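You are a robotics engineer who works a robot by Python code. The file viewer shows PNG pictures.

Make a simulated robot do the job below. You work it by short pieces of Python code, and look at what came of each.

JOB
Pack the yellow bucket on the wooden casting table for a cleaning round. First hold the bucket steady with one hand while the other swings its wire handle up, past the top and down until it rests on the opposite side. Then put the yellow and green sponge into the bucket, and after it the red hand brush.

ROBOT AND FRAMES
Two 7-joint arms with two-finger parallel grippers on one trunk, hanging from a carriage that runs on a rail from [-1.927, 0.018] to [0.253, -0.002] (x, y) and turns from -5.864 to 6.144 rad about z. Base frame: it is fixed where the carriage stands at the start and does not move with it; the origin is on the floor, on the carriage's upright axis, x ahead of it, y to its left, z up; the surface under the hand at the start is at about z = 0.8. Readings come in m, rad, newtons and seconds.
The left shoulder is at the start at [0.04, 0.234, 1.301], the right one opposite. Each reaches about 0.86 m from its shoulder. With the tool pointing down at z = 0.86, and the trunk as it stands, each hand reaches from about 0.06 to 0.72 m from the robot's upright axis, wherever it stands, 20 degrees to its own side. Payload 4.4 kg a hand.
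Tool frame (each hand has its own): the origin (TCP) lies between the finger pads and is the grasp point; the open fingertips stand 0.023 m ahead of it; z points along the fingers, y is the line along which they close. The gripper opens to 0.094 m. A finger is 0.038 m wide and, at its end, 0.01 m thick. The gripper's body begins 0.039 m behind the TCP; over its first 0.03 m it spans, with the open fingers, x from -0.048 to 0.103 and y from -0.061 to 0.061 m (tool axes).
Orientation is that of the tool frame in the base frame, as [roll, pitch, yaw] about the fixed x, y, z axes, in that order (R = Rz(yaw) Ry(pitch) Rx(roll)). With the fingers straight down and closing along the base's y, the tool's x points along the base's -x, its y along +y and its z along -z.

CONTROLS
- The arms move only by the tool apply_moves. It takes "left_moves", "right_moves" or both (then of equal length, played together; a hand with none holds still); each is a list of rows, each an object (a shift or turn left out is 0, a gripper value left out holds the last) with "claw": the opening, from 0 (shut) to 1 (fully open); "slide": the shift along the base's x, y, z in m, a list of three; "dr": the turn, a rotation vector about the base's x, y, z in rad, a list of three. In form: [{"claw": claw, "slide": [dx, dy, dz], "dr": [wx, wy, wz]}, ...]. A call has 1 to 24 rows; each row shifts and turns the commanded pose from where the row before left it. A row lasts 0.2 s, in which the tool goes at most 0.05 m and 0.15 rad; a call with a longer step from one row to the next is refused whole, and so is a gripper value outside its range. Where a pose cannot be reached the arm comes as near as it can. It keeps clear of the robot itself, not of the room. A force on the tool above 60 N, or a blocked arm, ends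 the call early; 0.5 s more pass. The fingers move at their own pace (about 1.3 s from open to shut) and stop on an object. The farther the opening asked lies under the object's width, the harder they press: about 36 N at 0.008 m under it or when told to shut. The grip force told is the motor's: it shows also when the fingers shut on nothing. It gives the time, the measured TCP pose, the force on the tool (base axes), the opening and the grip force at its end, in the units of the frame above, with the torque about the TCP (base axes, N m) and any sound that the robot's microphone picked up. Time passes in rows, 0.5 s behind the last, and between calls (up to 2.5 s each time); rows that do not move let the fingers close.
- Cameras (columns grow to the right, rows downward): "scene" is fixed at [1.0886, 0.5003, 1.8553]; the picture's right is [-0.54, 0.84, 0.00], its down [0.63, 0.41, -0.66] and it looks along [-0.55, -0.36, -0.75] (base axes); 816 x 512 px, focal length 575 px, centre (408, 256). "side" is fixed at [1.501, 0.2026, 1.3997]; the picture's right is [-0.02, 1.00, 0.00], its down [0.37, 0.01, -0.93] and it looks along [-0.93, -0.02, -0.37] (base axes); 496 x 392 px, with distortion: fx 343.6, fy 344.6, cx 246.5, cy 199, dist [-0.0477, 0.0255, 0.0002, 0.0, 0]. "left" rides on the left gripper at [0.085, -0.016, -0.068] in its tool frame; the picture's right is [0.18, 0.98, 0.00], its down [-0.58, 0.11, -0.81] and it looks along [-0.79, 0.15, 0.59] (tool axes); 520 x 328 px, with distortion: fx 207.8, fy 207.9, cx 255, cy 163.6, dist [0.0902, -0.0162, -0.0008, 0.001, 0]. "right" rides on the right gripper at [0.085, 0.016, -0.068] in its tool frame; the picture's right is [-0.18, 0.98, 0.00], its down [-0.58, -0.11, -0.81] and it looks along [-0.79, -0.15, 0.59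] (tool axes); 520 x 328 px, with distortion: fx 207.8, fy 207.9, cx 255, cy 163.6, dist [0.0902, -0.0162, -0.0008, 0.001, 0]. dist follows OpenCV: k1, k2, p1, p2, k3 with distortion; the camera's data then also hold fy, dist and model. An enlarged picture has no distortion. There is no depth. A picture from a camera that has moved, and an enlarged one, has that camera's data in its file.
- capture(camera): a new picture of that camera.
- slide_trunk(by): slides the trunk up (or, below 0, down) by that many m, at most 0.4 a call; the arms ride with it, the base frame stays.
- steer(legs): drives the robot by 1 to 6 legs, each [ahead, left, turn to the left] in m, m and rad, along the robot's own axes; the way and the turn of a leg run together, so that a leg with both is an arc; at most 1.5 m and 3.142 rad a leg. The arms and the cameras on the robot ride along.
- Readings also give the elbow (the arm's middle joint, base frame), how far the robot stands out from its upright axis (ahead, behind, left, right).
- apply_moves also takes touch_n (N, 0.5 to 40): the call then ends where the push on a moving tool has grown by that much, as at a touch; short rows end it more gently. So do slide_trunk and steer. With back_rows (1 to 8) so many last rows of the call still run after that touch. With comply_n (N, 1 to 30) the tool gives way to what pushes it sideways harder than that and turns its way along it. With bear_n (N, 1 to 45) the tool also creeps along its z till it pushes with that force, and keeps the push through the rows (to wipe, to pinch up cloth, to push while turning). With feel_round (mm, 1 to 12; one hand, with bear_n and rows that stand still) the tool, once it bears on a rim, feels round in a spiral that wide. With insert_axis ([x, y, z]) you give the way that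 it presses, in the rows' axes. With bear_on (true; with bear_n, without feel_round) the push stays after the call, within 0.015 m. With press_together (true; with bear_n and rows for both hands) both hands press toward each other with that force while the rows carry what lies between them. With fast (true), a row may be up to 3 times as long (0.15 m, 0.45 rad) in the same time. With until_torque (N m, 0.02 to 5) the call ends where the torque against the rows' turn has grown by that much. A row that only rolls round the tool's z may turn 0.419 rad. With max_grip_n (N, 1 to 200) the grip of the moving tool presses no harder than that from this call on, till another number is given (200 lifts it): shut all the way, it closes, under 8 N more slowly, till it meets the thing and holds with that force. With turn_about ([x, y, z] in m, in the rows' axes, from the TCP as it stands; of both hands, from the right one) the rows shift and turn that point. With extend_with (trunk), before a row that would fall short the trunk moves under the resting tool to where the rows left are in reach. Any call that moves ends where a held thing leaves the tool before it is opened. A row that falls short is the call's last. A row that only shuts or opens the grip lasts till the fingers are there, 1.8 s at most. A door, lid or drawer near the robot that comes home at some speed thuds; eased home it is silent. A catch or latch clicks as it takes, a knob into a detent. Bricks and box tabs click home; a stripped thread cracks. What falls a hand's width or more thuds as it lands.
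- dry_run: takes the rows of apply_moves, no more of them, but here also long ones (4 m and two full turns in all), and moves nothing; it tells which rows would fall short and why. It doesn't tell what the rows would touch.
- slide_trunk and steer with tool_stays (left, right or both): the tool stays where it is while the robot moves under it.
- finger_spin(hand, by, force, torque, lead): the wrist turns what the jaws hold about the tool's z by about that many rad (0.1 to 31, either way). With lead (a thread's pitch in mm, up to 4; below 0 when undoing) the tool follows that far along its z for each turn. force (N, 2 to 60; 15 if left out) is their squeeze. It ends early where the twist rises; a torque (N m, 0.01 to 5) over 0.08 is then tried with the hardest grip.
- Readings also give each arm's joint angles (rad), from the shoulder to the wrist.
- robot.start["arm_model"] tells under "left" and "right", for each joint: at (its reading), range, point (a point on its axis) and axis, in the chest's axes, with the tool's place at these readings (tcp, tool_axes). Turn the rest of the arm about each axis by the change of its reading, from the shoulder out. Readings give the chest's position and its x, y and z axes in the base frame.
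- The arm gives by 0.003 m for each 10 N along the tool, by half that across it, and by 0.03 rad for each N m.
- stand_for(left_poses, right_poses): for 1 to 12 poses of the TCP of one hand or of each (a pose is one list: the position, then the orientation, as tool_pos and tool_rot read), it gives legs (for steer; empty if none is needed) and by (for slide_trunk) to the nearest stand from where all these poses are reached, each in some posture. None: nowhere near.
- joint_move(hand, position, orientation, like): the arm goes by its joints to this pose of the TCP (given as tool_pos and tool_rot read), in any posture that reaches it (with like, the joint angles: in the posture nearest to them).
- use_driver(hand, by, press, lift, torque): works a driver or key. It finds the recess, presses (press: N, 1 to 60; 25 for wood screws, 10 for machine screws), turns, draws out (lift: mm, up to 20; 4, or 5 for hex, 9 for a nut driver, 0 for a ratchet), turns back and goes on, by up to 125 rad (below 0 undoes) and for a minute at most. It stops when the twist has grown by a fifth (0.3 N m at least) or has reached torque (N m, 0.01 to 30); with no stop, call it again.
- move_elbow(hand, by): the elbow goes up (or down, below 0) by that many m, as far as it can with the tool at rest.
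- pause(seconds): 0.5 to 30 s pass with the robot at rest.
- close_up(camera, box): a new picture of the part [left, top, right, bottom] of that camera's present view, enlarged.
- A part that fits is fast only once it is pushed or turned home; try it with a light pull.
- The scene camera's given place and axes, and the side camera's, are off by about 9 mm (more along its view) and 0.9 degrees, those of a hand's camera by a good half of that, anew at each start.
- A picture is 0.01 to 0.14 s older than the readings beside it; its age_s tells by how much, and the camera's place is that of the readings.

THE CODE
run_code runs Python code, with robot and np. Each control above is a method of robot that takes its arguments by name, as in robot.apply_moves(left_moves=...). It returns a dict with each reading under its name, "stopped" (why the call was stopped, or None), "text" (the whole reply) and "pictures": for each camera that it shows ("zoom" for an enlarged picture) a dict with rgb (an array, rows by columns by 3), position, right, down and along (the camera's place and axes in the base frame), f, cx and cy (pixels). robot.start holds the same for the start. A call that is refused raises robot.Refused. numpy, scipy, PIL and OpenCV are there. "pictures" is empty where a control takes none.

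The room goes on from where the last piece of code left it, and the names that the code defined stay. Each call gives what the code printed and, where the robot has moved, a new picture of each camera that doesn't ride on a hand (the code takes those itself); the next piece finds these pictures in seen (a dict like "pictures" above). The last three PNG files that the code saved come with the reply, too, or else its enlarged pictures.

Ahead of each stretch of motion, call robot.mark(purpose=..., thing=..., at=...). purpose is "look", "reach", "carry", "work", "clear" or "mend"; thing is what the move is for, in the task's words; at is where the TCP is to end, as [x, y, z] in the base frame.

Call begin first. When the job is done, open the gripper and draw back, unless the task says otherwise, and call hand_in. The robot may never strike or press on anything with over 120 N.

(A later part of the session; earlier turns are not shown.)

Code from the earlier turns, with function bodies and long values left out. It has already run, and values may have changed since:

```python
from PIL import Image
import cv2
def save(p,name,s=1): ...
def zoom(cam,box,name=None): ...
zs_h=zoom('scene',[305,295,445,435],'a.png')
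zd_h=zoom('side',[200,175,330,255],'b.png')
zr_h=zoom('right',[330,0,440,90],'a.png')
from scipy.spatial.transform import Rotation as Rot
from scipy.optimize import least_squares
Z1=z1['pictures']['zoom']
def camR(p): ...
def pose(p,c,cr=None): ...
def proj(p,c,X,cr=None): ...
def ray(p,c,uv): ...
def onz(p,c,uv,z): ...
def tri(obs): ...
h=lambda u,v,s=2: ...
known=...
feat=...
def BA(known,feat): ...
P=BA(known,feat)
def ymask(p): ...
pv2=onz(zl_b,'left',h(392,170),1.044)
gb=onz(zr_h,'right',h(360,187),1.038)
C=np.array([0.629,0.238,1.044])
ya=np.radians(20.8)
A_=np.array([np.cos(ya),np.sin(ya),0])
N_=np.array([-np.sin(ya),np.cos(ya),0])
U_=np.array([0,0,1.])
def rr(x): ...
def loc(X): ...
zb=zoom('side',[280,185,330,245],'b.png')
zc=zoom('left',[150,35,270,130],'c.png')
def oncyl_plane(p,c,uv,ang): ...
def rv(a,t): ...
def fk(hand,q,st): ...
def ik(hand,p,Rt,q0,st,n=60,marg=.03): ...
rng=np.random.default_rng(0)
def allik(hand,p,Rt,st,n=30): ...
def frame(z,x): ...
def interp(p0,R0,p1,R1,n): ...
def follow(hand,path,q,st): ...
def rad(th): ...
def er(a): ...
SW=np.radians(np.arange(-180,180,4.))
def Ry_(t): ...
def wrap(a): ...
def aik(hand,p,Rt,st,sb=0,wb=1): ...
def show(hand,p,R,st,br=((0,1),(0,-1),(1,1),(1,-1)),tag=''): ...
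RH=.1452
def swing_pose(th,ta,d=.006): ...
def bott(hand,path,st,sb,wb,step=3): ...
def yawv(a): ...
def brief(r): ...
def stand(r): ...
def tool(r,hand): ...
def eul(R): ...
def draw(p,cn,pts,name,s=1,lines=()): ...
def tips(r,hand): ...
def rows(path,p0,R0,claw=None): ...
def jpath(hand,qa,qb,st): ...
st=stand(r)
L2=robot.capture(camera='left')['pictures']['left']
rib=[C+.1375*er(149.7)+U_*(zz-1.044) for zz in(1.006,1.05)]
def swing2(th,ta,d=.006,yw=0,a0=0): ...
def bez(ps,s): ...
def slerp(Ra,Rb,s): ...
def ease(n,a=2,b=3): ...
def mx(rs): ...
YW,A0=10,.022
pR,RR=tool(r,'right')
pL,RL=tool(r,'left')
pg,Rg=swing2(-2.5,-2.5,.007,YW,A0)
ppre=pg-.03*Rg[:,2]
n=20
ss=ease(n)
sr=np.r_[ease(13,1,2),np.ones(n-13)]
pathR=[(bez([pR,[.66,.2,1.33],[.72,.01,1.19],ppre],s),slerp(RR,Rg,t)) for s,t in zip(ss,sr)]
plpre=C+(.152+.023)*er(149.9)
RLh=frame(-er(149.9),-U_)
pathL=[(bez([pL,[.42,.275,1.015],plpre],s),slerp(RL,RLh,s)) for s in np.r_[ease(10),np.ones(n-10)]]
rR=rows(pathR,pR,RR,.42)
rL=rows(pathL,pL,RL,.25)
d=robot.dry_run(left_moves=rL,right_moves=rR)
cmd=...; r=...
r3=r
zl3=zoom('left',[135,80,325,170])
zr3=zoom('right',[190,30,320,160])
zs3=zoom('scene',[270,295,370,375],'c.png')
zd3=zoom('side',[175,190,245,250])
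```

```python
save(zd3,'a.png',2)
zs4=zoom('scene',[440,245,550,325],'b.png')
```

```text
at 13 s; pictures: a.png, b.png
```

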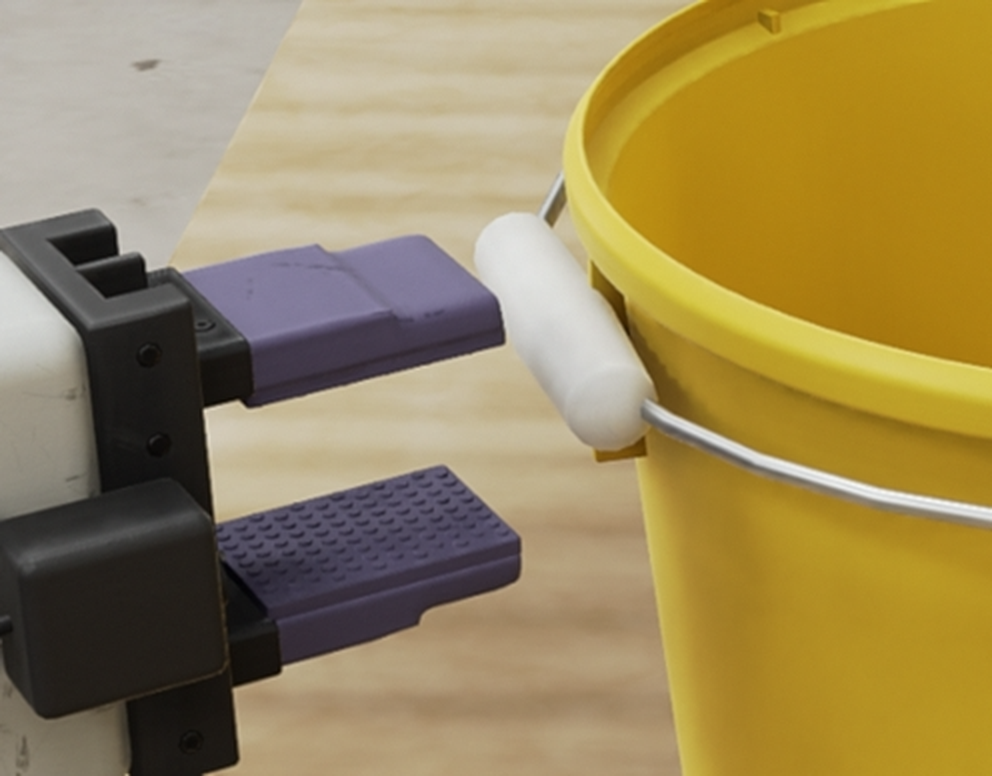

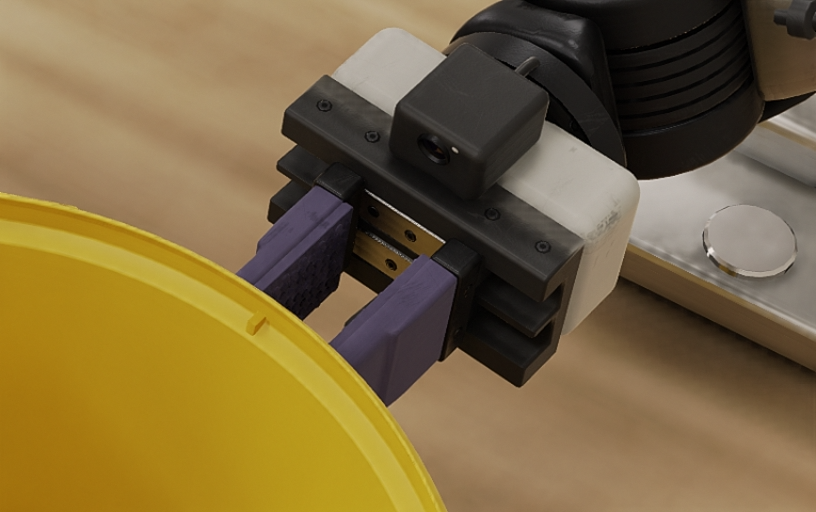

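```python
def padc(r,hand,sx,sy):
    p,R=tool(r,hand);return p+R@np.array([sx*.0187,sy*(r[hand+'_width']/2+.0008),.0228])
known2=known+[
(padc(r3,'right',1,-1),[(zs3,'scene',(412,284)),(zd3,'side',h(444,465)),(zr3,'right',h(377,475,2.5))]),
(padc(r3,'right',-1,-1),[(zs3,'scene',(393,404)),(zd3,'side',h(520,535)),(zr3,'right',h(495,735,2.5))]),
(padc(r3,'right',-1,1),[(zs3,'scene',(372,314)),(zd3,'side',h(504,343))]),
(padc(r3,'right',1,1),[(zr3,'right',h(840,404,2.5))]),
(padc(r3,'left',1,-1),[(zl3,'left',h(586,187))]),(padc(r3,'left',1,1),[(zl3,'left',h(832,223))]),(padc(r3,'left',-1,1),[(zl3,'left',h(748,452))])]
feat2=dict(feat)
feat2['gf']=feat['gf']+[(zs3,'scene',(487,361)),(zd3,'side',h(645,409))]
feat2['r-90']=[(zr3,'right',h(308,233,2.5)),(zd3,'side',h(596,459))]
feat2['r-30']=[(zr3,'right',h(577,730,2.5)),(zs_h,'scene',(357,425)),(zd_h,'side',h(445,598))]
feat2['r30']=[(zs_h,'scene',(664,495)),(zb,'side',h(559,642))]
feat2['r150b']=[(zl3,'left',h(700,226)),(zc,'left',h(498,93))]
feat2['r150t']=[(zl3,'left',h(637,471)),(zc,'left',h(481,170)),(L2,'left',h(459,126))]
feat2['piv2']=[(zl3,'left',h(133,314)),(zc,'left',h(152,101)),(L2,'left',h(268,53))]
P=BA(known2,feat2)
for n in('gf','r-90','r-30','r30','r150b','r150t','piv','piv2'):
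    l=loc(P[n]);print(n,l.round(4),np.hypot(*l[:2]).round(4),np.degrees(np.arctan2(l[1],l[0])).round(1))
pL,RL=tool(r3,'left')
for n in('r150b','r150t'):print('in left tool',RL.T@(P[n]-pL))
print('wall at rib bottom',loc(onz(zl3,'left',h(696,164),P['r150b'][2])),RL.T@(onz(zl3,'left',h(696,164),P['r150b'][2])-pL))
tang=[(zr3,'right',h(540,400,2.5)),(zr3,'right',h(722,380,2.5)),(zs3,'scene',(459,270)),(zr_h,'right',h(336,415)),(zd3,'side',h(545,393)),(zd3,'side',h(628,335))]
s=least_squares(rr,[-.146,-.006,.01]);print('sleeve',s.x,s.fun.round(4))
print('rim outer near grip',[np.hypot(*loc(onz(zs3,'scene',u,1.056))[:2]).round(4) for u in[(520,203),(505,280),(502,340),(515,420)]])
```

```text
scene [-0.0037 -0.0051  0.0004  0.0078  0.0133 -0.0166]
side [-0.0029 -0.0068  0.0114  0.0052  0.0015 -0.0118]
left [-0.0013  0.0016 -0.0085  0.0025 -0.0051 -0.0034]
right [ 0.0002  0.0009 -0.0058 -0.0002  0.005  -0.002 ]
hole [0.4044 0.4863 0.8719] [0.4032 0.4865 0.8734] [0.0024 0.0012 0.0022]
hb1 [0.5353 0.4644 0.8622] [0.535  0.4646 0.8647] [0.0013 0.0009 0.0014]
hb2 [0.5376 0.4823 0.8619] [0.5373 0.4824 0.8645] [0.0013 0.001  0.0014]
bf [0.6682 0.4584 0.8554] [0.6674 0.4586 0.8578] [0.0012 0.0009 0.0014]
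piv [0.7617 0.2874 1.0439] [0.7615 0.2881 1.0462] [0.0015 0.0008 0.0016]
n1 [0.5435 0.136  1.0546] [0.5436 0.1371 1.0561] [0.0011 0.0007 0.001 ]
n2 [0.4948 0.2628 1.0525] [0.4943 0.2631 1.0538] [0.0019 0.0008 0.0015]
n3 [0.5807 0.3654 1.0512] [0.5803 0.3658 1.0529] [0.0011 0.0007 0.001 ]
n0 [0.6742 0.1118 1.0518] [0.673  0.1129 1.0525] [0.001  0.0009 0.0015]
gf [0.7168 0.1227 1.0379] [0.716  0.1236 1.0393] [0.0009 0.0006 0.0009]
boss [-0.0121  0.2042  0.8996] [-0.0177  0.2037  0.898 ] [0.0057 0.0015 0.0037]
sp [0.8848 0.0241 0.8291] [0.8831 0.0252 0.8302] [0.0012 0.0009 0.0016]
r-90 [0.6757 0.1088 1.0086] [0.675  0.1094 1.0083] [0.001  0.001  0.0009]
r-30 [0.7635 0.2153 1.0073] [0.7633 0.2157 1.008 ] [0.0009 0.0008 0.0009]
r30 [0.7174 0.3439 1.0062] [0.7172 0.3444 1.0087] [0.0016 0.0008 0.0016]
r150b [0.4948 0.2603 1.0098] [0.495  0.2613 1.0109] [0.0011 0.0008 0.0013]
r150t [0.4917 0.2616 1.0526] [0.4919 0.2627 1.0536] [0.0009 0.0007 0.0011]
piv2 [0.4927 0.1863 1.0469] [0.4929 0.1874 1.0478] [0.0009 0.0009 0.001 ]
[-0.3  0.2 -2.3 -0.2  0.1 -0.1  1.5  1.1 -1.1 -0.6 -1.4 -0.4  0.3  0.6
  0.8  1.4 -0.9 -0.5  0.5  0.5  0.5 -0.8  0.1 -0.8 -0.  -0.4  0.3 -1.1
  0.4 -0.1 -0.2  1.   0.1 -0.1  0.7 -0.3  0.6 -0.4  0.8 -0.2  0.6  0.
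 -0.1  0.6 -0.2 -0.3  0.4  0.2 -0.2  0.3  1.3 -0.6 -1.  -0.6 -0.6  0.5
 -0.4 -0.4  0.6 -0.1  0.5  0.4 -0.7 -0.1 -0.   0.1  0.1  0.1 -0.1 -0.
 -0.2  0.9  0.9 -0.4 -0.8 -0.2 -0.  -0.   0.1  0.   0.9 -1.  -0.5  1.3
  0.   0.9  1.1 -0.1 -0.6  0.5 -0.9  0.4  0.  -0.7  0.1 -1.  -0.4  0.7
  0.1 -0.5  0.3  0.3 -0.3 -0.2  0.5 -0.5 -0.7  0.5  0.6  0.3 -0.2  0.2
  0.1 -0.3 -0.1  0.  -0.2 -0.   0.2 -0.1  0.3  0.5 -0.5 -0.2 -0.9 -0.1
  0.8  0.   0.4 -0.5  0.3 -0.1 -0.6  0.4  0.5 -0.4  0.2  0.  -0.6  0.4]
gf [ 0.0408 -0.1378  1.0393] 0.1437 -73.5
r-90 [-0.0027 -0.1366  1.0083] 0.1366 -91.1
r-30 [ 0.1176 -0.0685  1.008 ] 0.1361 -30.2
r30 [0.1202 0.0681 1.0087] 0.1382 29.5
r150b [-0.117   0.0694  1.0109] 0.136 149.3
r150t [-0.1194  0.0718  1.0536] 0.1393 149.0
piv [ 1.4160e-01 -2.0000e-04  1.0462e+00] 0.1416 -0.1
piv2 [-1.4520e-01  1.0000e-03  1.0478e+00] 0.1452 179.6
in left tool [0.00163096 0.00129304 0.04101041]
in left tool [-0.04106679  0.00229489  0.03773129]
wall at rib bottom [-0.10596183  0.06383537  1.0108582 ] [0.00162818 0.00195216 0.05332003]
sleeve [-0.14351432 -0.0057304   0.00989259] [-0.0003 -0.0005 -0.0003  0.0011 -0.0005  0.0005]
rim outer near grip [np.float64(0.1393), np.float64(0.1384), np.float64(0.1382), np.float64(0.1375)]
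at 13 s; pictures: none, as the robot has not moved
```

```python
C=C-.001*A_+.001*N_;C[2]=1.0462;RH=.145
def go(L=None,Rr=None,cl=None,cr=None,**kw):
    global r
    a={}
    if L is not None: a['left_moves']=rows(L,*cmd['left'],cl)
    if Rr is not None: a['right_moves']=rows(Rr,*cmd['right'],cr)
    r=robot.apply_moves(**a,**kw)
    for hd,pa in(('left',L),('right',Rr)):
        if pa is not None: cmd[hd]=pa[-1] if r['stopped'] is None else tool(r,hd)
    return r
def short(r):
    print('t',r['time_s'],'stopped',r['stopped'],'chest z',r['chest position'][2])
    for hd in('left','right'):
        print(hd,r[hd+'_tool_pos'],'err',((np.array(r[hd+'_tool_pos'])-cmd[hd][0])*1000).round(1),'F',r[hd+'_wrist_force'],'T',r[hd+'_wrist_torque'],'w',r[hd+'_width'],'g',r[hd+'_grip_force'],'q',r[hd+'_joint angles'],'el',r[hd+'_elbow'])
    for k in r:
        if k not in robot.start and 'joints allow' not in k: print('  ',k,':',r[k])
p,R=cmd['left']
tgt=p+R@np.array([-.001,.0016,.024])
robot.mark(purpose='reach',thing='yellow bucket',at=tgt.tolist())
path=[(p+R@np.array([-.001*min(1,2*s),.0016*min(1,2*s),.024*s]),R) for s in ease(5,1,2)]
go(L=path,cl=.15,touch_n=2);short(r)
robot.mark(purpose='work',thing='yellow bucket',at=cmd['left'][0].tolist())
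go(L=[cmd['left']]*3,cl=0.,max_grip_n=20);short(r)
zl4=zoom('left',[135,80,325,170]);save(zl4,'a.png',2)
```

```text
t 15.1 stopped None chest z 1.3013
left [0.4782, 0.2647, 1.0136] err [-2.   0.7 -0.4] F [-1.2, 0.5, 0.8] T [-0.03, -0.01, -0.01] w 0.0148 g 0.2 q [1.016, 0.625, -1.923, 2.126, 2.089, 0.789, -1.18] el [0.1093, 0.5201, 1.1214]
right [0.7243, 0.0706, 1.0369] err [-0.3 -0.1  1.2] F [0.8, -0.5, 0.5] T [0.0, 0.02, 0.02] w 0.0392 g 0.1 q [-0.045, 0.585, 0.175, 1.745, -0.974, 1.363, -2.957] el [0.5578, -0.274, 0.99]
t 16.4 stopped None chest z 1.3013
left [0.4784, 0.2645, 1.0136] err [-1.8  0.5 -0.4] F [0.5, -0.6, -0.2] T [-0.03, 0.01, -0.01] w 0.0 g 19.1 q [1.016, 0.623, -1.923, 2.126, 2.089, 0.789, -1.182] el [0.1093, 0.5201, 1.1214]
right [0.7245, 0.0706, 1.037] err [-0.1 -0.1  1.3] F [-0.2, -0.4, -0.4] T [-0.01, 0.0, -0.01] w 0.0392 g 0.0 q [-0.045, 0.585, 0.175, 1.745, -0.974, 1.363, -2.957] el [0.5578, -0.274, 0.99]
   left_mean force : [-0.13, 0.09, 0.13]
   right_mean force : [0.03, -0.17, 0.09]
at 16 s; pictures: scene, side, a.png
```

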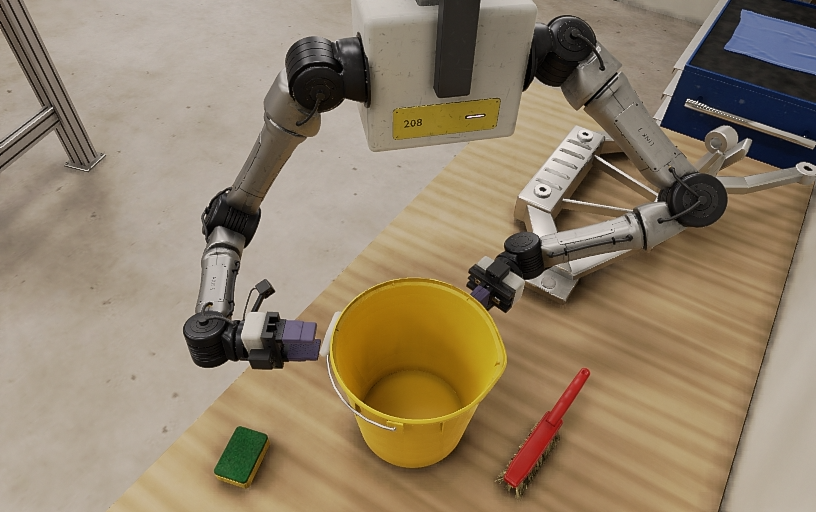

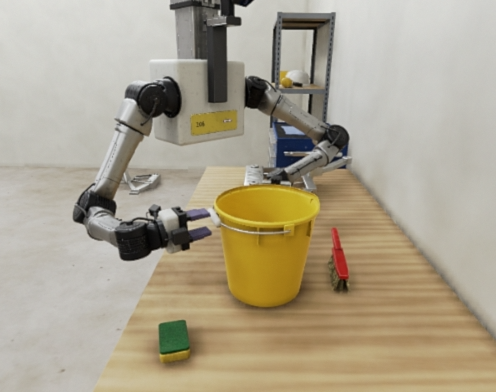

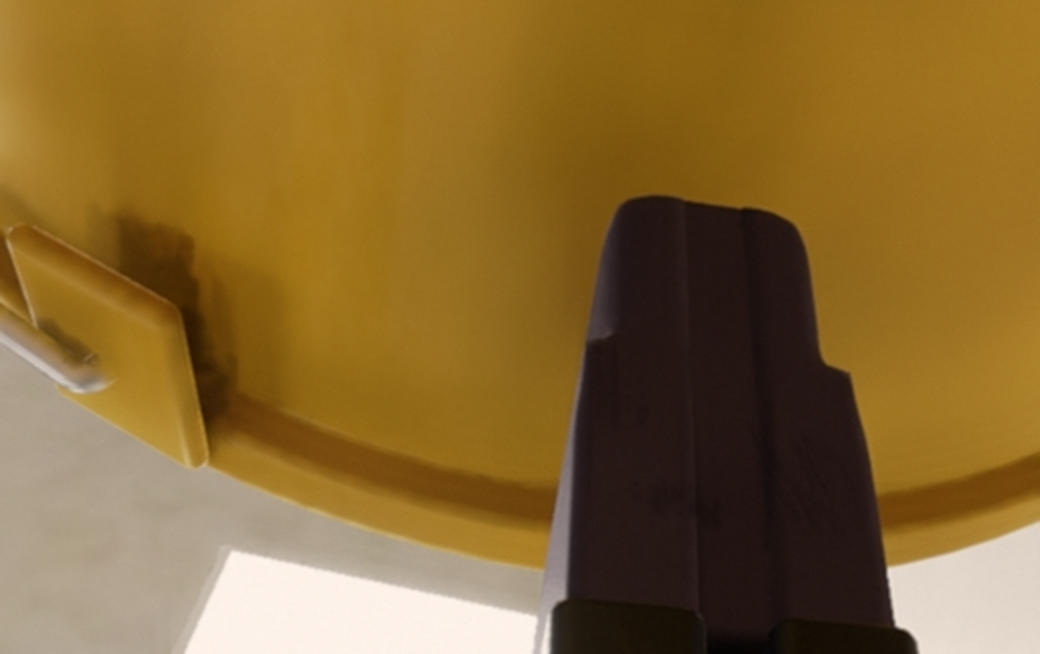

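```python
r4=r
zs_h4=zoom('scene',[305,295,445,435],'a.png')
zd_h4=zoom('side',[200,175,330,255]);save(zd_h4,'b.png',2)
zr4=zoom('right',[190,30,320,160]);save(zr4,'c.png',2.5)
Z14=zoom('scene',[300,250,540,480])
```

```text
at 16 s; pictures: a.png, b.png, c.png
```

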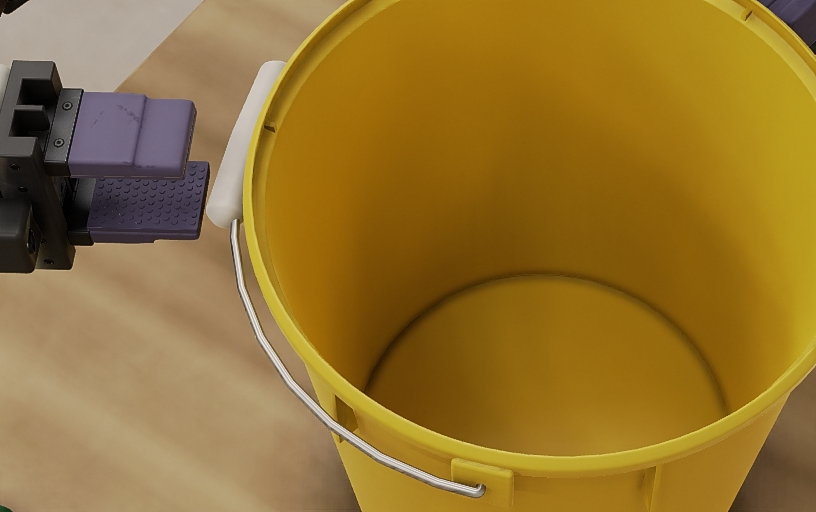

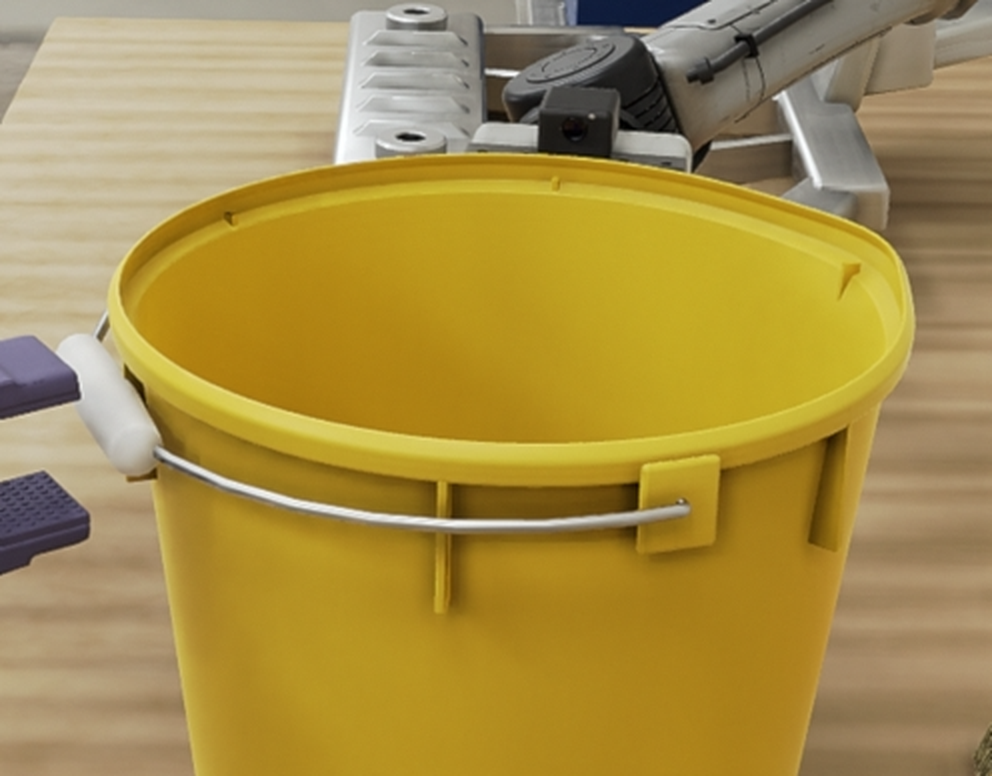

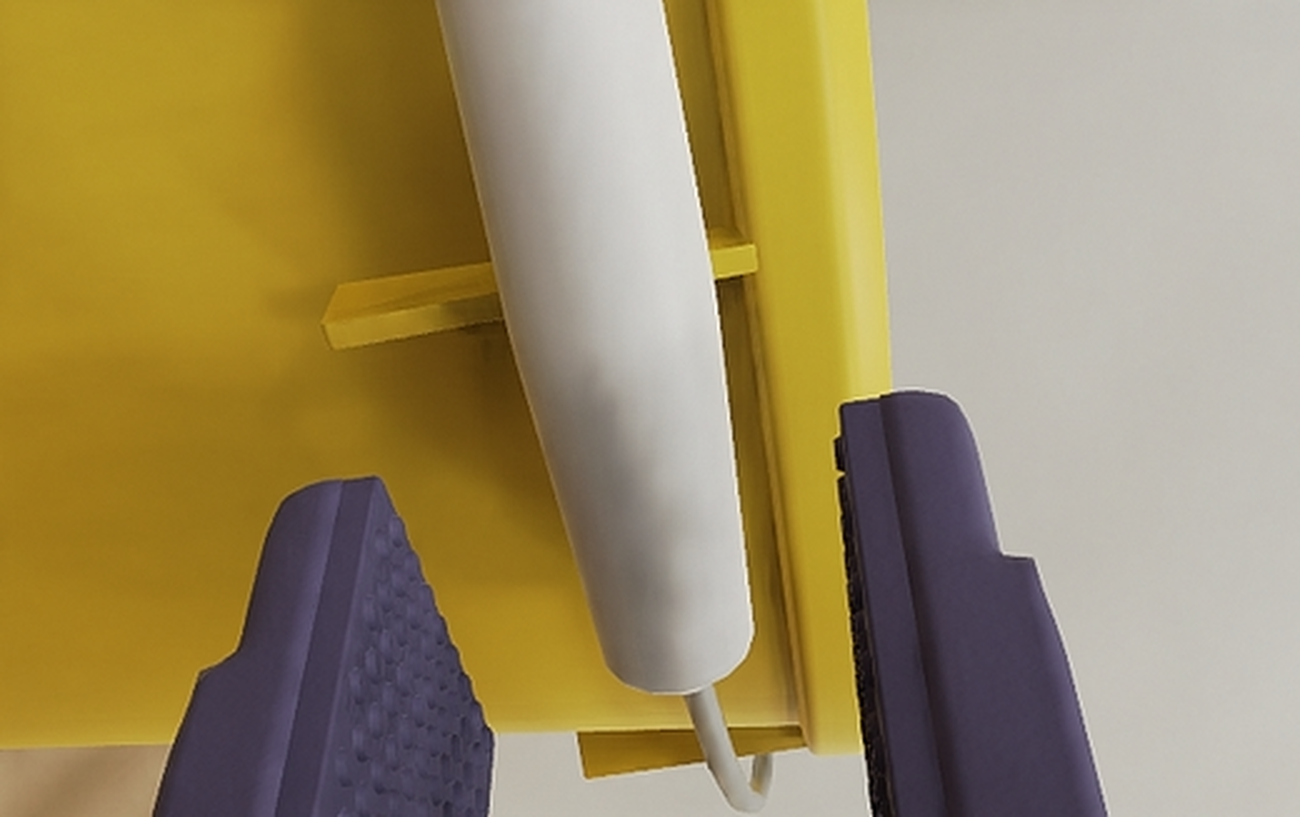

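```python
save(Z14,'a.png')
L4=robot.capture(camera='left')['pictures']['left'];save(L4,'b.png',2)
zz=zoom('left',[235,90,300,165]);im=np.asarray(zz['rgb']).astype(float);Image.fromarray((255*(im/255)**.55).astype(np.uint8)).resize((1040,654),Image.LANCZOS).save('c.png')
```

```text
at 16 s; pictures: a.png, b.png, c.png
```

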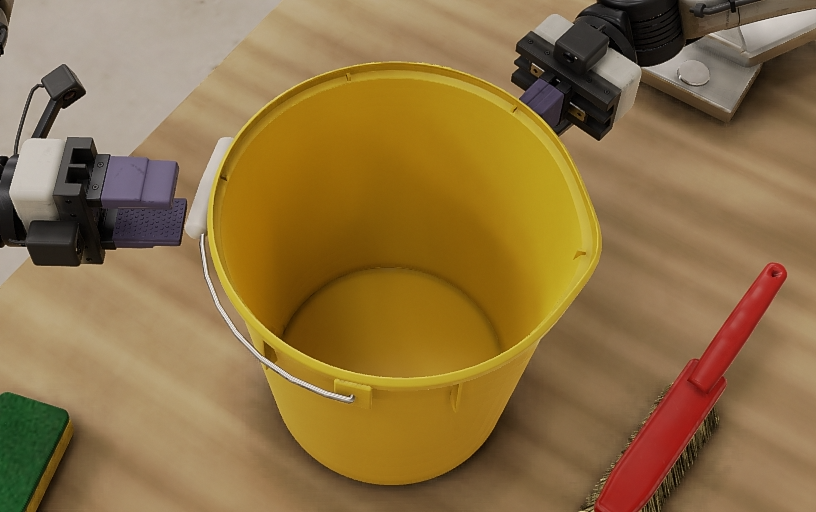

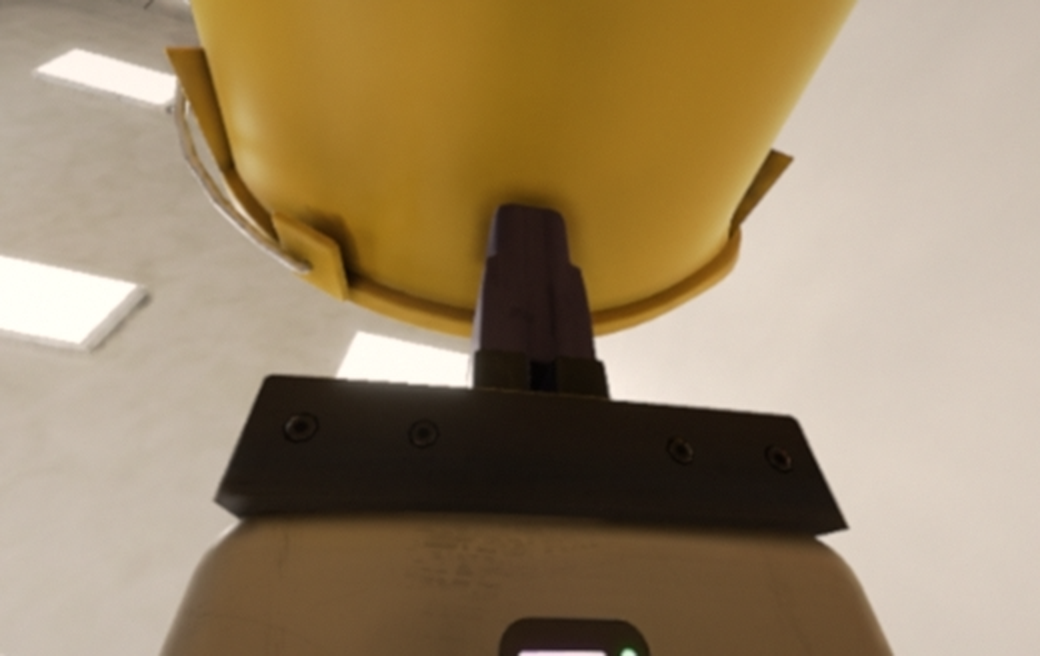

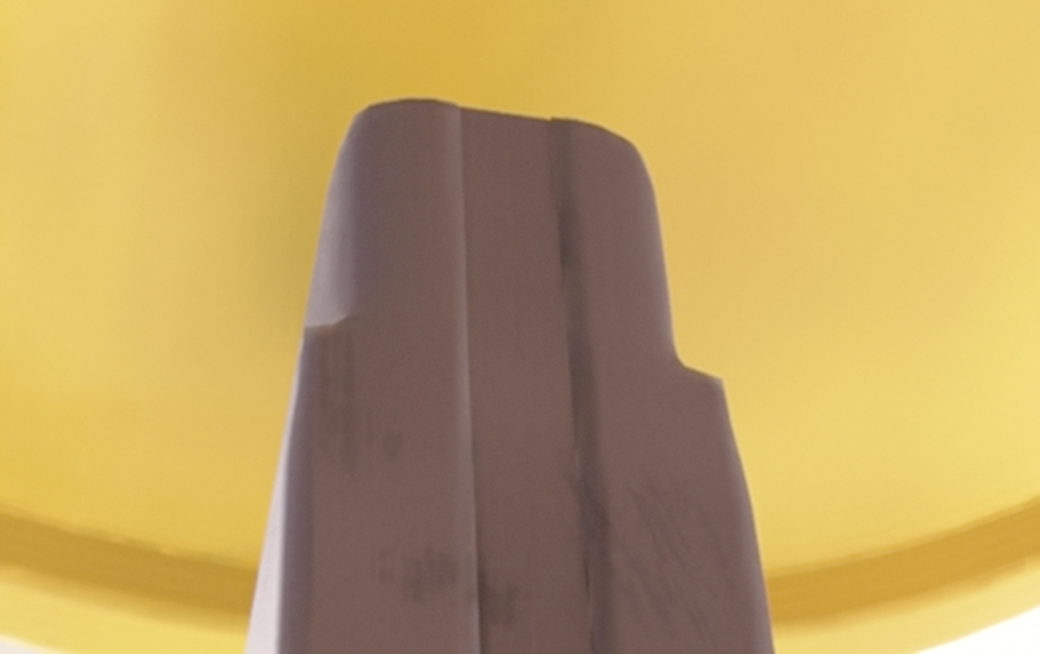

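```python
def match(pa,pb,uv,w=14,sr=60):
    a=np.asarray(pa['rgb']).astype(np.float32);b=np.asarray(pb['rgb']).astype(np.float32)
    u,v=int(uv[0]),int(uv[1]);T=a[v-w:v+w+1,u-w:u+w+1]
    u0,v0=max(0,u-sr),max(0,v-sr);M=cv2.matchTemplate(b[v0:v+sr,u0:u+sr],T,cv2.TM_CCOEFF_NORMED)
    j,i=np.unravel_index(M.argmax(),M.shape)
    sub=lambda a,b,c:(a-c)/(2*(a-2*b+c))
    di=sub(*M[j,i-1:i+2]) if 0<i<M.shape[1]-1 else 0;dj=sub(*M[j-1:j+2,i]) if 0<j<M.shape[0]-1 else 0
    return (u0+i+w+di,v0+j+w+dj),M.max()
BF=[((357,70),1.056),((523,102),1.054),((588,244),1.053),((233,170),1.053),((376,385),1.046),((465,390),1.02)]
def bucket_shift(Z,verbose=True):
    a=[];b=[]
    for uv,zz in BF:
        u,sc=match(Z1,Z,uv);X=onz(Z1,'scene',uv,zz);Y=onz(Z,'scene',u,zz)
        if verbose:print(uv,round(sc,2),((Y-X)*1000).round(1))
        if sc>.85 and np.linalg.norm(Y-X)<.04:a.append(X[:2]);b.append(Y[:2])
    a=np.array(a);b=np.array(b)
    s=least_squares(lambda x:((a-C0[:2])@rv([0,0,1],x[2])[:2,:2].T+C0[:2]+x[:2]-b).ravel(),[0,0,0],loss='soft_l1',f_scale=.001)
    print('shift mm',(s.x[:2]*1000).round(1),'turn deg',np.degrees(s.x[2]).round(2));return s.x
C0=C.copy();ya0=ya
def setbucket(x):
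    global C,A_,N_,ya
    C=C0+np.r_[x[:2],0];ya=ya0+x[2];A_=np.array([np.cos(ya),np.sin(ya),0]);N_=np.array([-np.sin(ya),np.cos(ya),0])
setbucket(bucket_shift(Z14))
pL,RL=tool(r,'left');l=loc(pL+.023*RL[:,2]);print('tip radius',np.hypot(*l[:2]),np.degrees(np.arctan2(l[1],l[0])))
print(onz(zl4,'left',h(87,380),P['piv2'][2])-onz(zl3,'left',h(133,314),P['piv2'][2]))
```

```text
(357, 70) 0.93 [10.1 -1.5  0. ]
(523, 102) 0.73 [  8.6 -12.6  -0. ]
(588, 244) 0.93 [ 9.9 -1.8  0. ]
(233, 170) 0.99 [10.  -1.9  0. ]
(376, 385) 0.9 [10.1 -1.7  0. ]
(465, 390) 0.83 [10.9 -1.5  0. ]
shift mm [10.  -1.7] turn deg -0.0
tip radius 0.13870441940145325 149.2201274220369
[ 0.00847996 -0.00037409  0.        ]
at 16 s; pictures: none, as the robot has not moved
```

```python
import os
print(r['pictures'].keys());print(r['text'][-400:])
print(sorted(os.listdir('.')))
```

```text
dict_keys([])
.045, 0.585, 0.175, 1.745, -0.974, 1.363, -2.957]
right_elbow: [0.5578, -0.274, 0.99]
left joints allow a turn about the tool's z of: [2.094, -5.236]
trunk travel left (down, up): [-0.438, 0.332]
robot x, y, heading: [0.202, -0.0043, 0.796]
stands out: [0.455, 0.094, 0.504, 0.533]
chest position: [0.2007, -0.0012, 1.3013]
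chest axes: [[0.7033, 0.7109, 0.0], [-0.7109, 0.7033, 0.0], [0.0, 0.0, 1.0]]
['.link', '.mark', '.new', '.shown', 'L0.png', 'R0.png', 'a.png', 'b.png', 'c.png', 'now.json', 'pics', 'printed.txt']
at 16 s; pictures: none, as the robot has not moved
```

```python
from scipy.spatial import cKDTree
def boxpts(x,y,z,d=.007):
    g=[np.linspace(a,b,max(2,int(abs(b-a)/d)+1)) for a,b in(x,y,z)]
    return np.stack(np.meshgrid(*g),-1).reshape(-1,3)
sph=rng.normal(size=(400,3));sph/=np.linalg.norm(sph,axis=1)[:,None]
def handpts(hand,w,fingers=True):
    cy=-.016 if hand=='left' else .016
    L=[boxpts((-.025,.025),(-.054,.054),(-.107,-.039),.01),boxpts((-.048,-.02),(-.018,.018),(-.09,-.048)),boxpts((.068,.105),(cy-.02,cy+.02),(-.1,-.052)),boxpts((.025,.08),(cy/2-.01,cy/2+.01),(-.115,-.085)),sph*.055+[0,0,-.162]]
    if fingers:
        for sg in(-1,1): L+=[boxpts((-.019,.019),(sg*w/2,sg*(w/2+.01)),(0,.023),.005),boxpts((-.019,.019),(sg*w/2,sg*(w/2+.014)),(-.05,0))]
    return np.concatenate(L)
def W(pts,pose_): return pts@pose_[1].T+pose_[0]
def wirepts(th):
    t=np.radians(np.arange(0,181,2));return C+np.cos(t)[:,None]*A_*.145+np.sin(t)[:,None]*rad(th)*.145
def dist(a,b): return cKDTree(a).query(b)[0].min()
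def seg(a,b,n=20): return a+(b-a)*np.linspace(0,1,n)[:,None]
def wall_clear(X):
    rr_=np.linalg.norm((X-C)[:,:2],axis=1);zc=np.clip(X[:,2],.8,1.067)
    ro=.141-(1.06-zc)*.13;ri=.130-(1.06-zc)*.115
    dr=np.maximum(np.maximum(rr_-ro,ri-rr_),0);return np.hypot(dr,X[:,2]-zc).min()
def rimpose(al,up=0,rr_=.1345,zz=1.054):
    tl=np.radians(6);zt=-U_*np.cos(tl)-er(al)*np.sin(tl)
    p=C+rr_*er(al);p[2]=zz;return p-up*zt,frame(zt,er(al-90))
YW,A0=15,.028
HL=handpts('left',.04);HR=handpts('right',.026)
st=stand(r)
def pick(hand,pose_,sw,wb,st_=None):
    q_,mg_,El_=aik(hand,*pose_,st_ or st,0,wb);i=np.argmin(abs(np.degrees(SW)-sw));return q_[i],mg_[i],El_[i]
def armsegs(hand,q,st_=None):
    x,R,pts,_=fk(hand,q,st_ or st);return np.r_[seg(pts[1],pts[3]),seg(pts[3],pts[5])]
for al in(135,225):
    lp=rimpose(al);qL,m_,eL=pick('left',lp,100,-1);print(al,qL.round(2),round(m_,2),eL.round(2))
    for th,ta in([(80,80),(90,90),(95,95),(100,100)] if al==135 else [(85,85),(90,90),(95,95),(100,100),(120,110),(150,115),(165,115),(180,115)]):
        rp=swing2(th,ta,.012,YW,A0);o=[]
        for sw in(90,104,120):
            qR,mR,eR=pick('right',rp,sw,1);o.append((round(mR,2).item(),round(dist(armsegs('left',qL),armsegs('right',qR)),3).item()))
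        print('   ',th,'hand-hand',round(dist(W(HL,lp),W(HR,rp)),3),'hand-wire',round(dist(W(HL,lp),wirepts(th)),3),'arm axes',o)
```

```text
135 [ 1.58  0.29 -1.83  1.9   1.45 -1.23 -1.15] 0.61 [0.26 0.51 1.3 ]
    80 hand-hand 0.085 hand-wire 0.063 arm axes [(0.48, 0.277), (0.66, 0.277), (0.31, 0.277)]
    90 hand-hand 0.054 hand-wire 0.047 arm axes [(0.32, 0.253), (0.52, 0.253), (0.39, 0.253)]
    95 hand-hand 0.039 hand-wire 0.037 arm axes [(0.24, 0.242), (0.44, 0.242), (0.42, 0.242)]
    100 hand-hand 0.026 hand-wire 0.027 arm axes [(0.16, 0.233), (0.35, 0.232), (0.45, 0.232)]
225 [ 1.57 -0.24 -1.81  1.62  1.47 -1.4   0.67] 0.16 [0.4  0.36 1.29]
    85 hand-hand 0.061 hand-wire 0.037 arm axes [(0.4, 0.206), (0.61, 0.219), (0.35, 0.228)]
    90 hand-hand 0.076 hand-wire 0.041 arm axes [(0.32, 0.202), (0.52, 0.219), (0.39, 0.229)]
    95 hand-hand 0.091 hand-wire 0.044 arm axes [(0.24, 0.197), (0.44, 0.216), (0.42, 0.228)]
    100 hand-hand 0.1 hand-wire 0.047 arm axes [(0.16, 0.187), (0.35, 0.21), (0.45, 0.226)]
    120 hand-hand 0.131 hand-wire 0.058 arm axes [(0.02, 0.139), (0.19, 0.165), (0.35, 0.189)]
    150 hand-hand 0.169 hand-wire 0.068 arm axes [(-0.0, 0.083), (0.14, 0.111), (0.28, 0.135)]
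    165 hand-hand 0.18 hand-wire 0.069 arm axes [(0.04, 0.062), (0.17, 0.088), (0.3, 0.113)]
    180 hand-hand 0.188 hand-wire 0.069 arm axes [(0.08, 0.044), (0.21, 0.068), (0.34, 0.09)]
at 16 s; pictures: none, as the robot has not moved
```

```python
def rimpose(al,up=0,ga=0,rr_=.1345,zz=1.054):
    tl=np.radians(6);zt=-U_*np.cos(tl)-er(al)*np.sin(tl);g=np.radians(ga);zt=zt*np.cos(g)-er(al-90)*np.sin(g)
    p=C+rr_*er(al);p[2]=zz;return p-up*zt,frame(zt,er(al-90))
HLb=handpts('left',.04,False)
for al,ga in((225,15),(225,25),(215,20),(200,10)):
    lp=rimpose(al,0,ga);qL,m_,eL=pick('left',lp,100,-1);print(al,ga,qL.round(2),round(m_,2),eL.round(2),'body-bucket',wall_clear(W(HLb,lp)).round(3))
    for th,ta in [(90,90),(95,95),(165,100),(165,115),(180,100),(180,115)]:
        rp=swing2(th,ta,.008,YW,A0);o=[]
        for sw in(90,104,120):
            qR,mR,eR=pick('right',rp,sw,1);o.append((round(mR,2).item(),round(dist(armsegs('left',qL),armsegs('right',qR)),3).item()))
        print('   ',th,ta,'hand-hand',round(dist(W(HL,lp),W(HR,rp)),3),'hand-wire',round(dist(W(HL,lp),wirepts(th)),3),'arm axes',o,eR.round(2))
```

```text
225 15 [ 1.57 -0.15 -1.83  1.78  1.24 -1.2   0.8 ] 0.25 [0.38 0.39 1.29] body-bucket 0.018
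    90 90 hand-hand 0.076 hand-wire 0.028 arm axes [(0.31, 0.237), (0.52, 0.249), (0.39, 0.256)] [ 0.73 -0.05  1.45]
    95 95 hand-hand 0.089 hand-wire 0.035 arm axes [(0.23, 0.228), (0.43, 0.245), (0.42, 0.254)] [ 0.72 -0.02  1.45]
    165 100 hand-hand 0.171 hand-wire 0.045 arm axes [(0.27, 0.127), (0.43, 0.145), (0.48, 0.16)] [0.67 0.11 1.36]
    165 115 hand-hand 0.178 hand-wire 0.045 arm axes [(0.03, 0.092), (0.17, 0.112), (0.29, 0.129)] [0.64 0.15 1.34]
    180 100 hand-hand 0.172 hand-wire 0.045 arm axes [(0.32, 0.114), (0.48, 0.128), (0.46, 0.142)] [0.66 0.12 1.33]
    180 115 hand-hand 0.186 hand-wire 0.045 arm axes [(0.08, 0.075), (0.21, 0.092), (0.33, 0.108)] [0.63 0.16 1.31]
225 25 [ 1.55 -0.1  -1.85  1.87  1.05 -1.09  0.9 ] 0.3 [0.37 0.41 1.29] body-bucket 0.012
    90 90 hand-hand 0.084 hand-wire 0.016 arm axes [(0.31, 0.259), (0.52, 0.271), (0.39, 0.275)] [ 0.73 -0.05  1.45]
    95 95 hand-hand 0.093 hand-wire 0.024 arm axes [(0.23, 0.248), (0.43, 0.262), (0.42, 0.272)] [ 0.72 -0.02  1.45]
    165 100 hand-hand 0.171 hand-wire 0.033 arm axes [(0.27, 0.153), (0.43, 0.169), (0.48, 0.182)] [0.67 0.11 1.36]
    165 115 hand-hand 0.177 hand-wire 0.033 arm axes [(0.03, 0.119), (0.17, 0.135), (0.29, 0.149)] [0.64 0.15 1.34]
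    180 100 hand-hand 0.171 hand-wire 0.033 arm axes [(0.32, 0.14), (0.48, 0.154), (0.46, 0.165)] [0.66 0.12 1.33]
    180 115 hand-hand 0.183 hand-wire 0.033 arm axes [(0.08, 0.102), (0.21, 0.116), (0.33, 0.129)] [0.63 0.16 1.31]
215 20 [ 1.56 -0.05 -1.84  1.91  1.16 -1.09  0.68] 0.35 [0.36 0.42 1.29] body-bucket 0.015
    90 90 hand-hand 0.076 hand-wire 0.006 arm axes [(0.31, 0.262), (0.52, 0.27), (0.39, 0.274)] [ 0.73 -0.05  1.45]
    95 95 hand-hand 0.083 hand-wire 0.013 arm axes [(0.23, 0.256), (0.43, 0.266), (0.42, 0.272)] [ 0.72 -0.02  1.45]
    165 100 hand-hand 0.16 hand-wire 0.033 arm axes [(0.27, 0.164), (0.43, 0.178), (0.48, 0.189)] [0.67 0.11 1.36]
    165 115 hand-hand 0.167 hand-wire 0.033 arm axes [(0.03, 0.128), (0.17, 0.142), (0.29, 0.154)] [0.64 0.15 1.34]
    180 100 hand-hand 0.162 hand-wire 0.034 arm axes [(0.32, 0.152), (0.48, 0.163), (0.46, 0.172)] [0.66 0.12 1.33]
    180 115 hand-hand 0.175 hand-wire 0.034 arm axes [(0.08, 0.112), (0.21, 0.123), (0.33, 0.133)] [0.63 0.16 1.31]
200 10 [ 1.58 -0.01 -1.83  1.93  1.32 -1.19  0.34] 0.39 [0.35 0.43 1.29] body-bucket 0.021
    90 90 hand-hand 0.066 hand-wire 0.003 arm axes [(0.31, 0.258), (0.52, 0.265), (0.39, 0.268)] [ 0.73 -0.05  1.45]
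    95 95 hand-hand 0.072 hand-wire 0.002 arm axes [(0.23, 0.253), (0.43, 0.261), (0.42, 0.266)] [ 0.72 -0.02  1.45]
    165 100 hand-hand 0.147 hand-wire 0.036 arm axes [(0.27, 0.173), (0.43, 0.185), (0.48, 0.194)] [0.67 0.11 1.36]
    165 115 hand-hand 0.153 hand-wire 0.036 arm axes [(0.03, 0.134), (0.17, 0.147), (0.29, 0.157)] [0.64 0.15 1.34]
    180 100 hand-hand 0.147 hand-wire 0.036 arm axes [(0.32, 0.162), (0.48, 0.171), (0.46, 0.177)] [0.66 0.12 1.33]
    180 115 hand-hand 0.162 hand-wire 0.036 arm axes [(0.08, 0.12), (0.21, 0.128), (0.33, 0.136)] [0.63 0.16 1.31]
at 16 s; pictures: none, as the robot has not moved
```

```python
qL=np.array(r['left_joint angles']);p0,R0_=cmd['left']
lp1=rimpose(135);lpu=rimpose(135,.055)
qU,_,_=pick('left',lpu,100,-1)
n=17;ss=ease(n,2,2)
path=[]
for s_ in ss:
    x,R,_,_=fk('left',qL+(qU-qL)*s_,st)
    path.append((bez([p0,p0-.03*R0_[:,2]+.04*U_,lpu[0]+.035*U_+.05*er(140),lpu[0]],s_),R))
path[-1]=lpu
rL=rows(path,p0,R0_,.45);print(mx(rL))
print([wall_clear(W(HL,pp)).round(3).item() for pp in path])
print([pp[1][:,2].round(2).tolist() for pp in path[::3]])
print(robot.dry_run(left_moves=rows(path+[lp1],p0,R0_))['text'])
```

```text
(np.float64(0.0115), np.float64(0.157))
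[0.002, 0.002, 0.002, 0.001, 0.001, 0.001, 0.001, 0.006, 0.012, 0.018, 0.023, 0.027, 0.029, 0.029, 0.026, 0.025, 0.023]
[[0.98, -0.2, 0.0], [0.84, -0.53, -0.05], [0.61, -0.74, -0.27], [0.38, -0.72, -0.58], [0.2, -0.46, -0.86], [0.1, -0.09, -0.99]]
every row is in reach
at 16 s; pictures: scene, side
```

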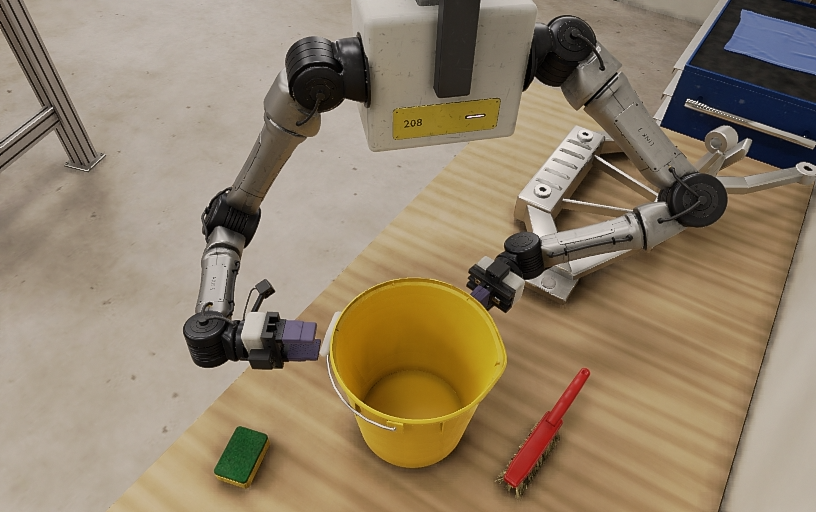

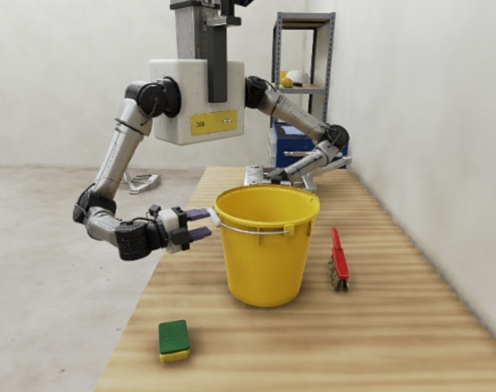

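```python
n=19;sr=np.r_[0,ease(18,2,2)];sp=ease(n,0,1)**.75
path=[]
for s_,t_ in zip(sp,sr):
    x,R,_,_=fk('left',qL+(qU-qL)*t_,st)
    path.append((bez([p0,p0-.06*R0_[:,2]+.02*U_,lpu[0]+.05*U_+.04*er(140),lpu[0]],s_),R))
path[-1]=lpu
path+=[rimpose(135,u) for u in(.043,.029,.016,.006,0)]
cl=[0,0,0]+[.45]*21
rL=rows(path,p0,R0_,cl);print(mx(rL))
wc=[wall_clear(W(HL,pp)).round(3).item() for pp in path];print(wc)
d=robot.dry_run(left_moves=rL);print(d['text'])
if d['text'].startswith('every row') and min(wc)>.008:
    robot.mark(purpose='reach',thing='yellow bucket',at=lp1[0].tolist())
    go(L=path,cl=cl);short(r)
    Z=zoom('scene',[300,250,540,480],'a.png');bucket_shift(Z)
    L5=robot.capture(camera='left')['pictures']['left'];save(L5,'b.png',2)
```

```text
(np.float64(0.0194), np.float64(0.147))
[0.015, 0.021, 0.022, 0.021, 0.018, 0.015, 0.013, 0.016, 0.02, 0.024, 0.028, 0.031, 0.033, 0.033, 0.033, 0.031, 0.029, 0.025, 0.023, 0.015, 0.013, 0.013, 0.013, 0.013]
every row is in reach
t 21.6 stopped None chest z 1.301
left [0.5147, 0.2942, 1.0534] err [-0.3  2.2 -0.6] F [0.4, 0.2, 0.1] T [-0.01, 0.01, 0.0] w 0.0424 g 0.1 q [2.182, -0.147, -2.562, 1.906, -0.937, 0.393, 1.689] el [0.3346, 0.3684, 1.4932]
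right [0.7244, 0.0707, 1.037] err [-0.2 -0.   1.3] F [0.1, 0.3, 0.2] T [-0.02, -0.02, 0.02] w 0.0392 g 0.0 q [-0.045, 0.585, 0.175, 1.747, -0.974, 1.363, -2.955] el [0.5578, -0.274, 0.99]
(357, 70) 0.95 [10.  -1.6  0. ]
(523, 102) 0.3 [ -8.7 -47.4  -0. ]
(588, 244) 0.78 [ 9.9 -1.8  0. ]
(233, 170) 0.99 [10.  -1.9  0. ]
(376, 385) 0.9 [10.1 -1.7  0. ]
(465, 390) 0.84 [10.9 -1.5  0. ]
shift mm [10.1 -1.7] turn deg -0.03
at 22 s; pictures: scene, side, a.png, b.png
```

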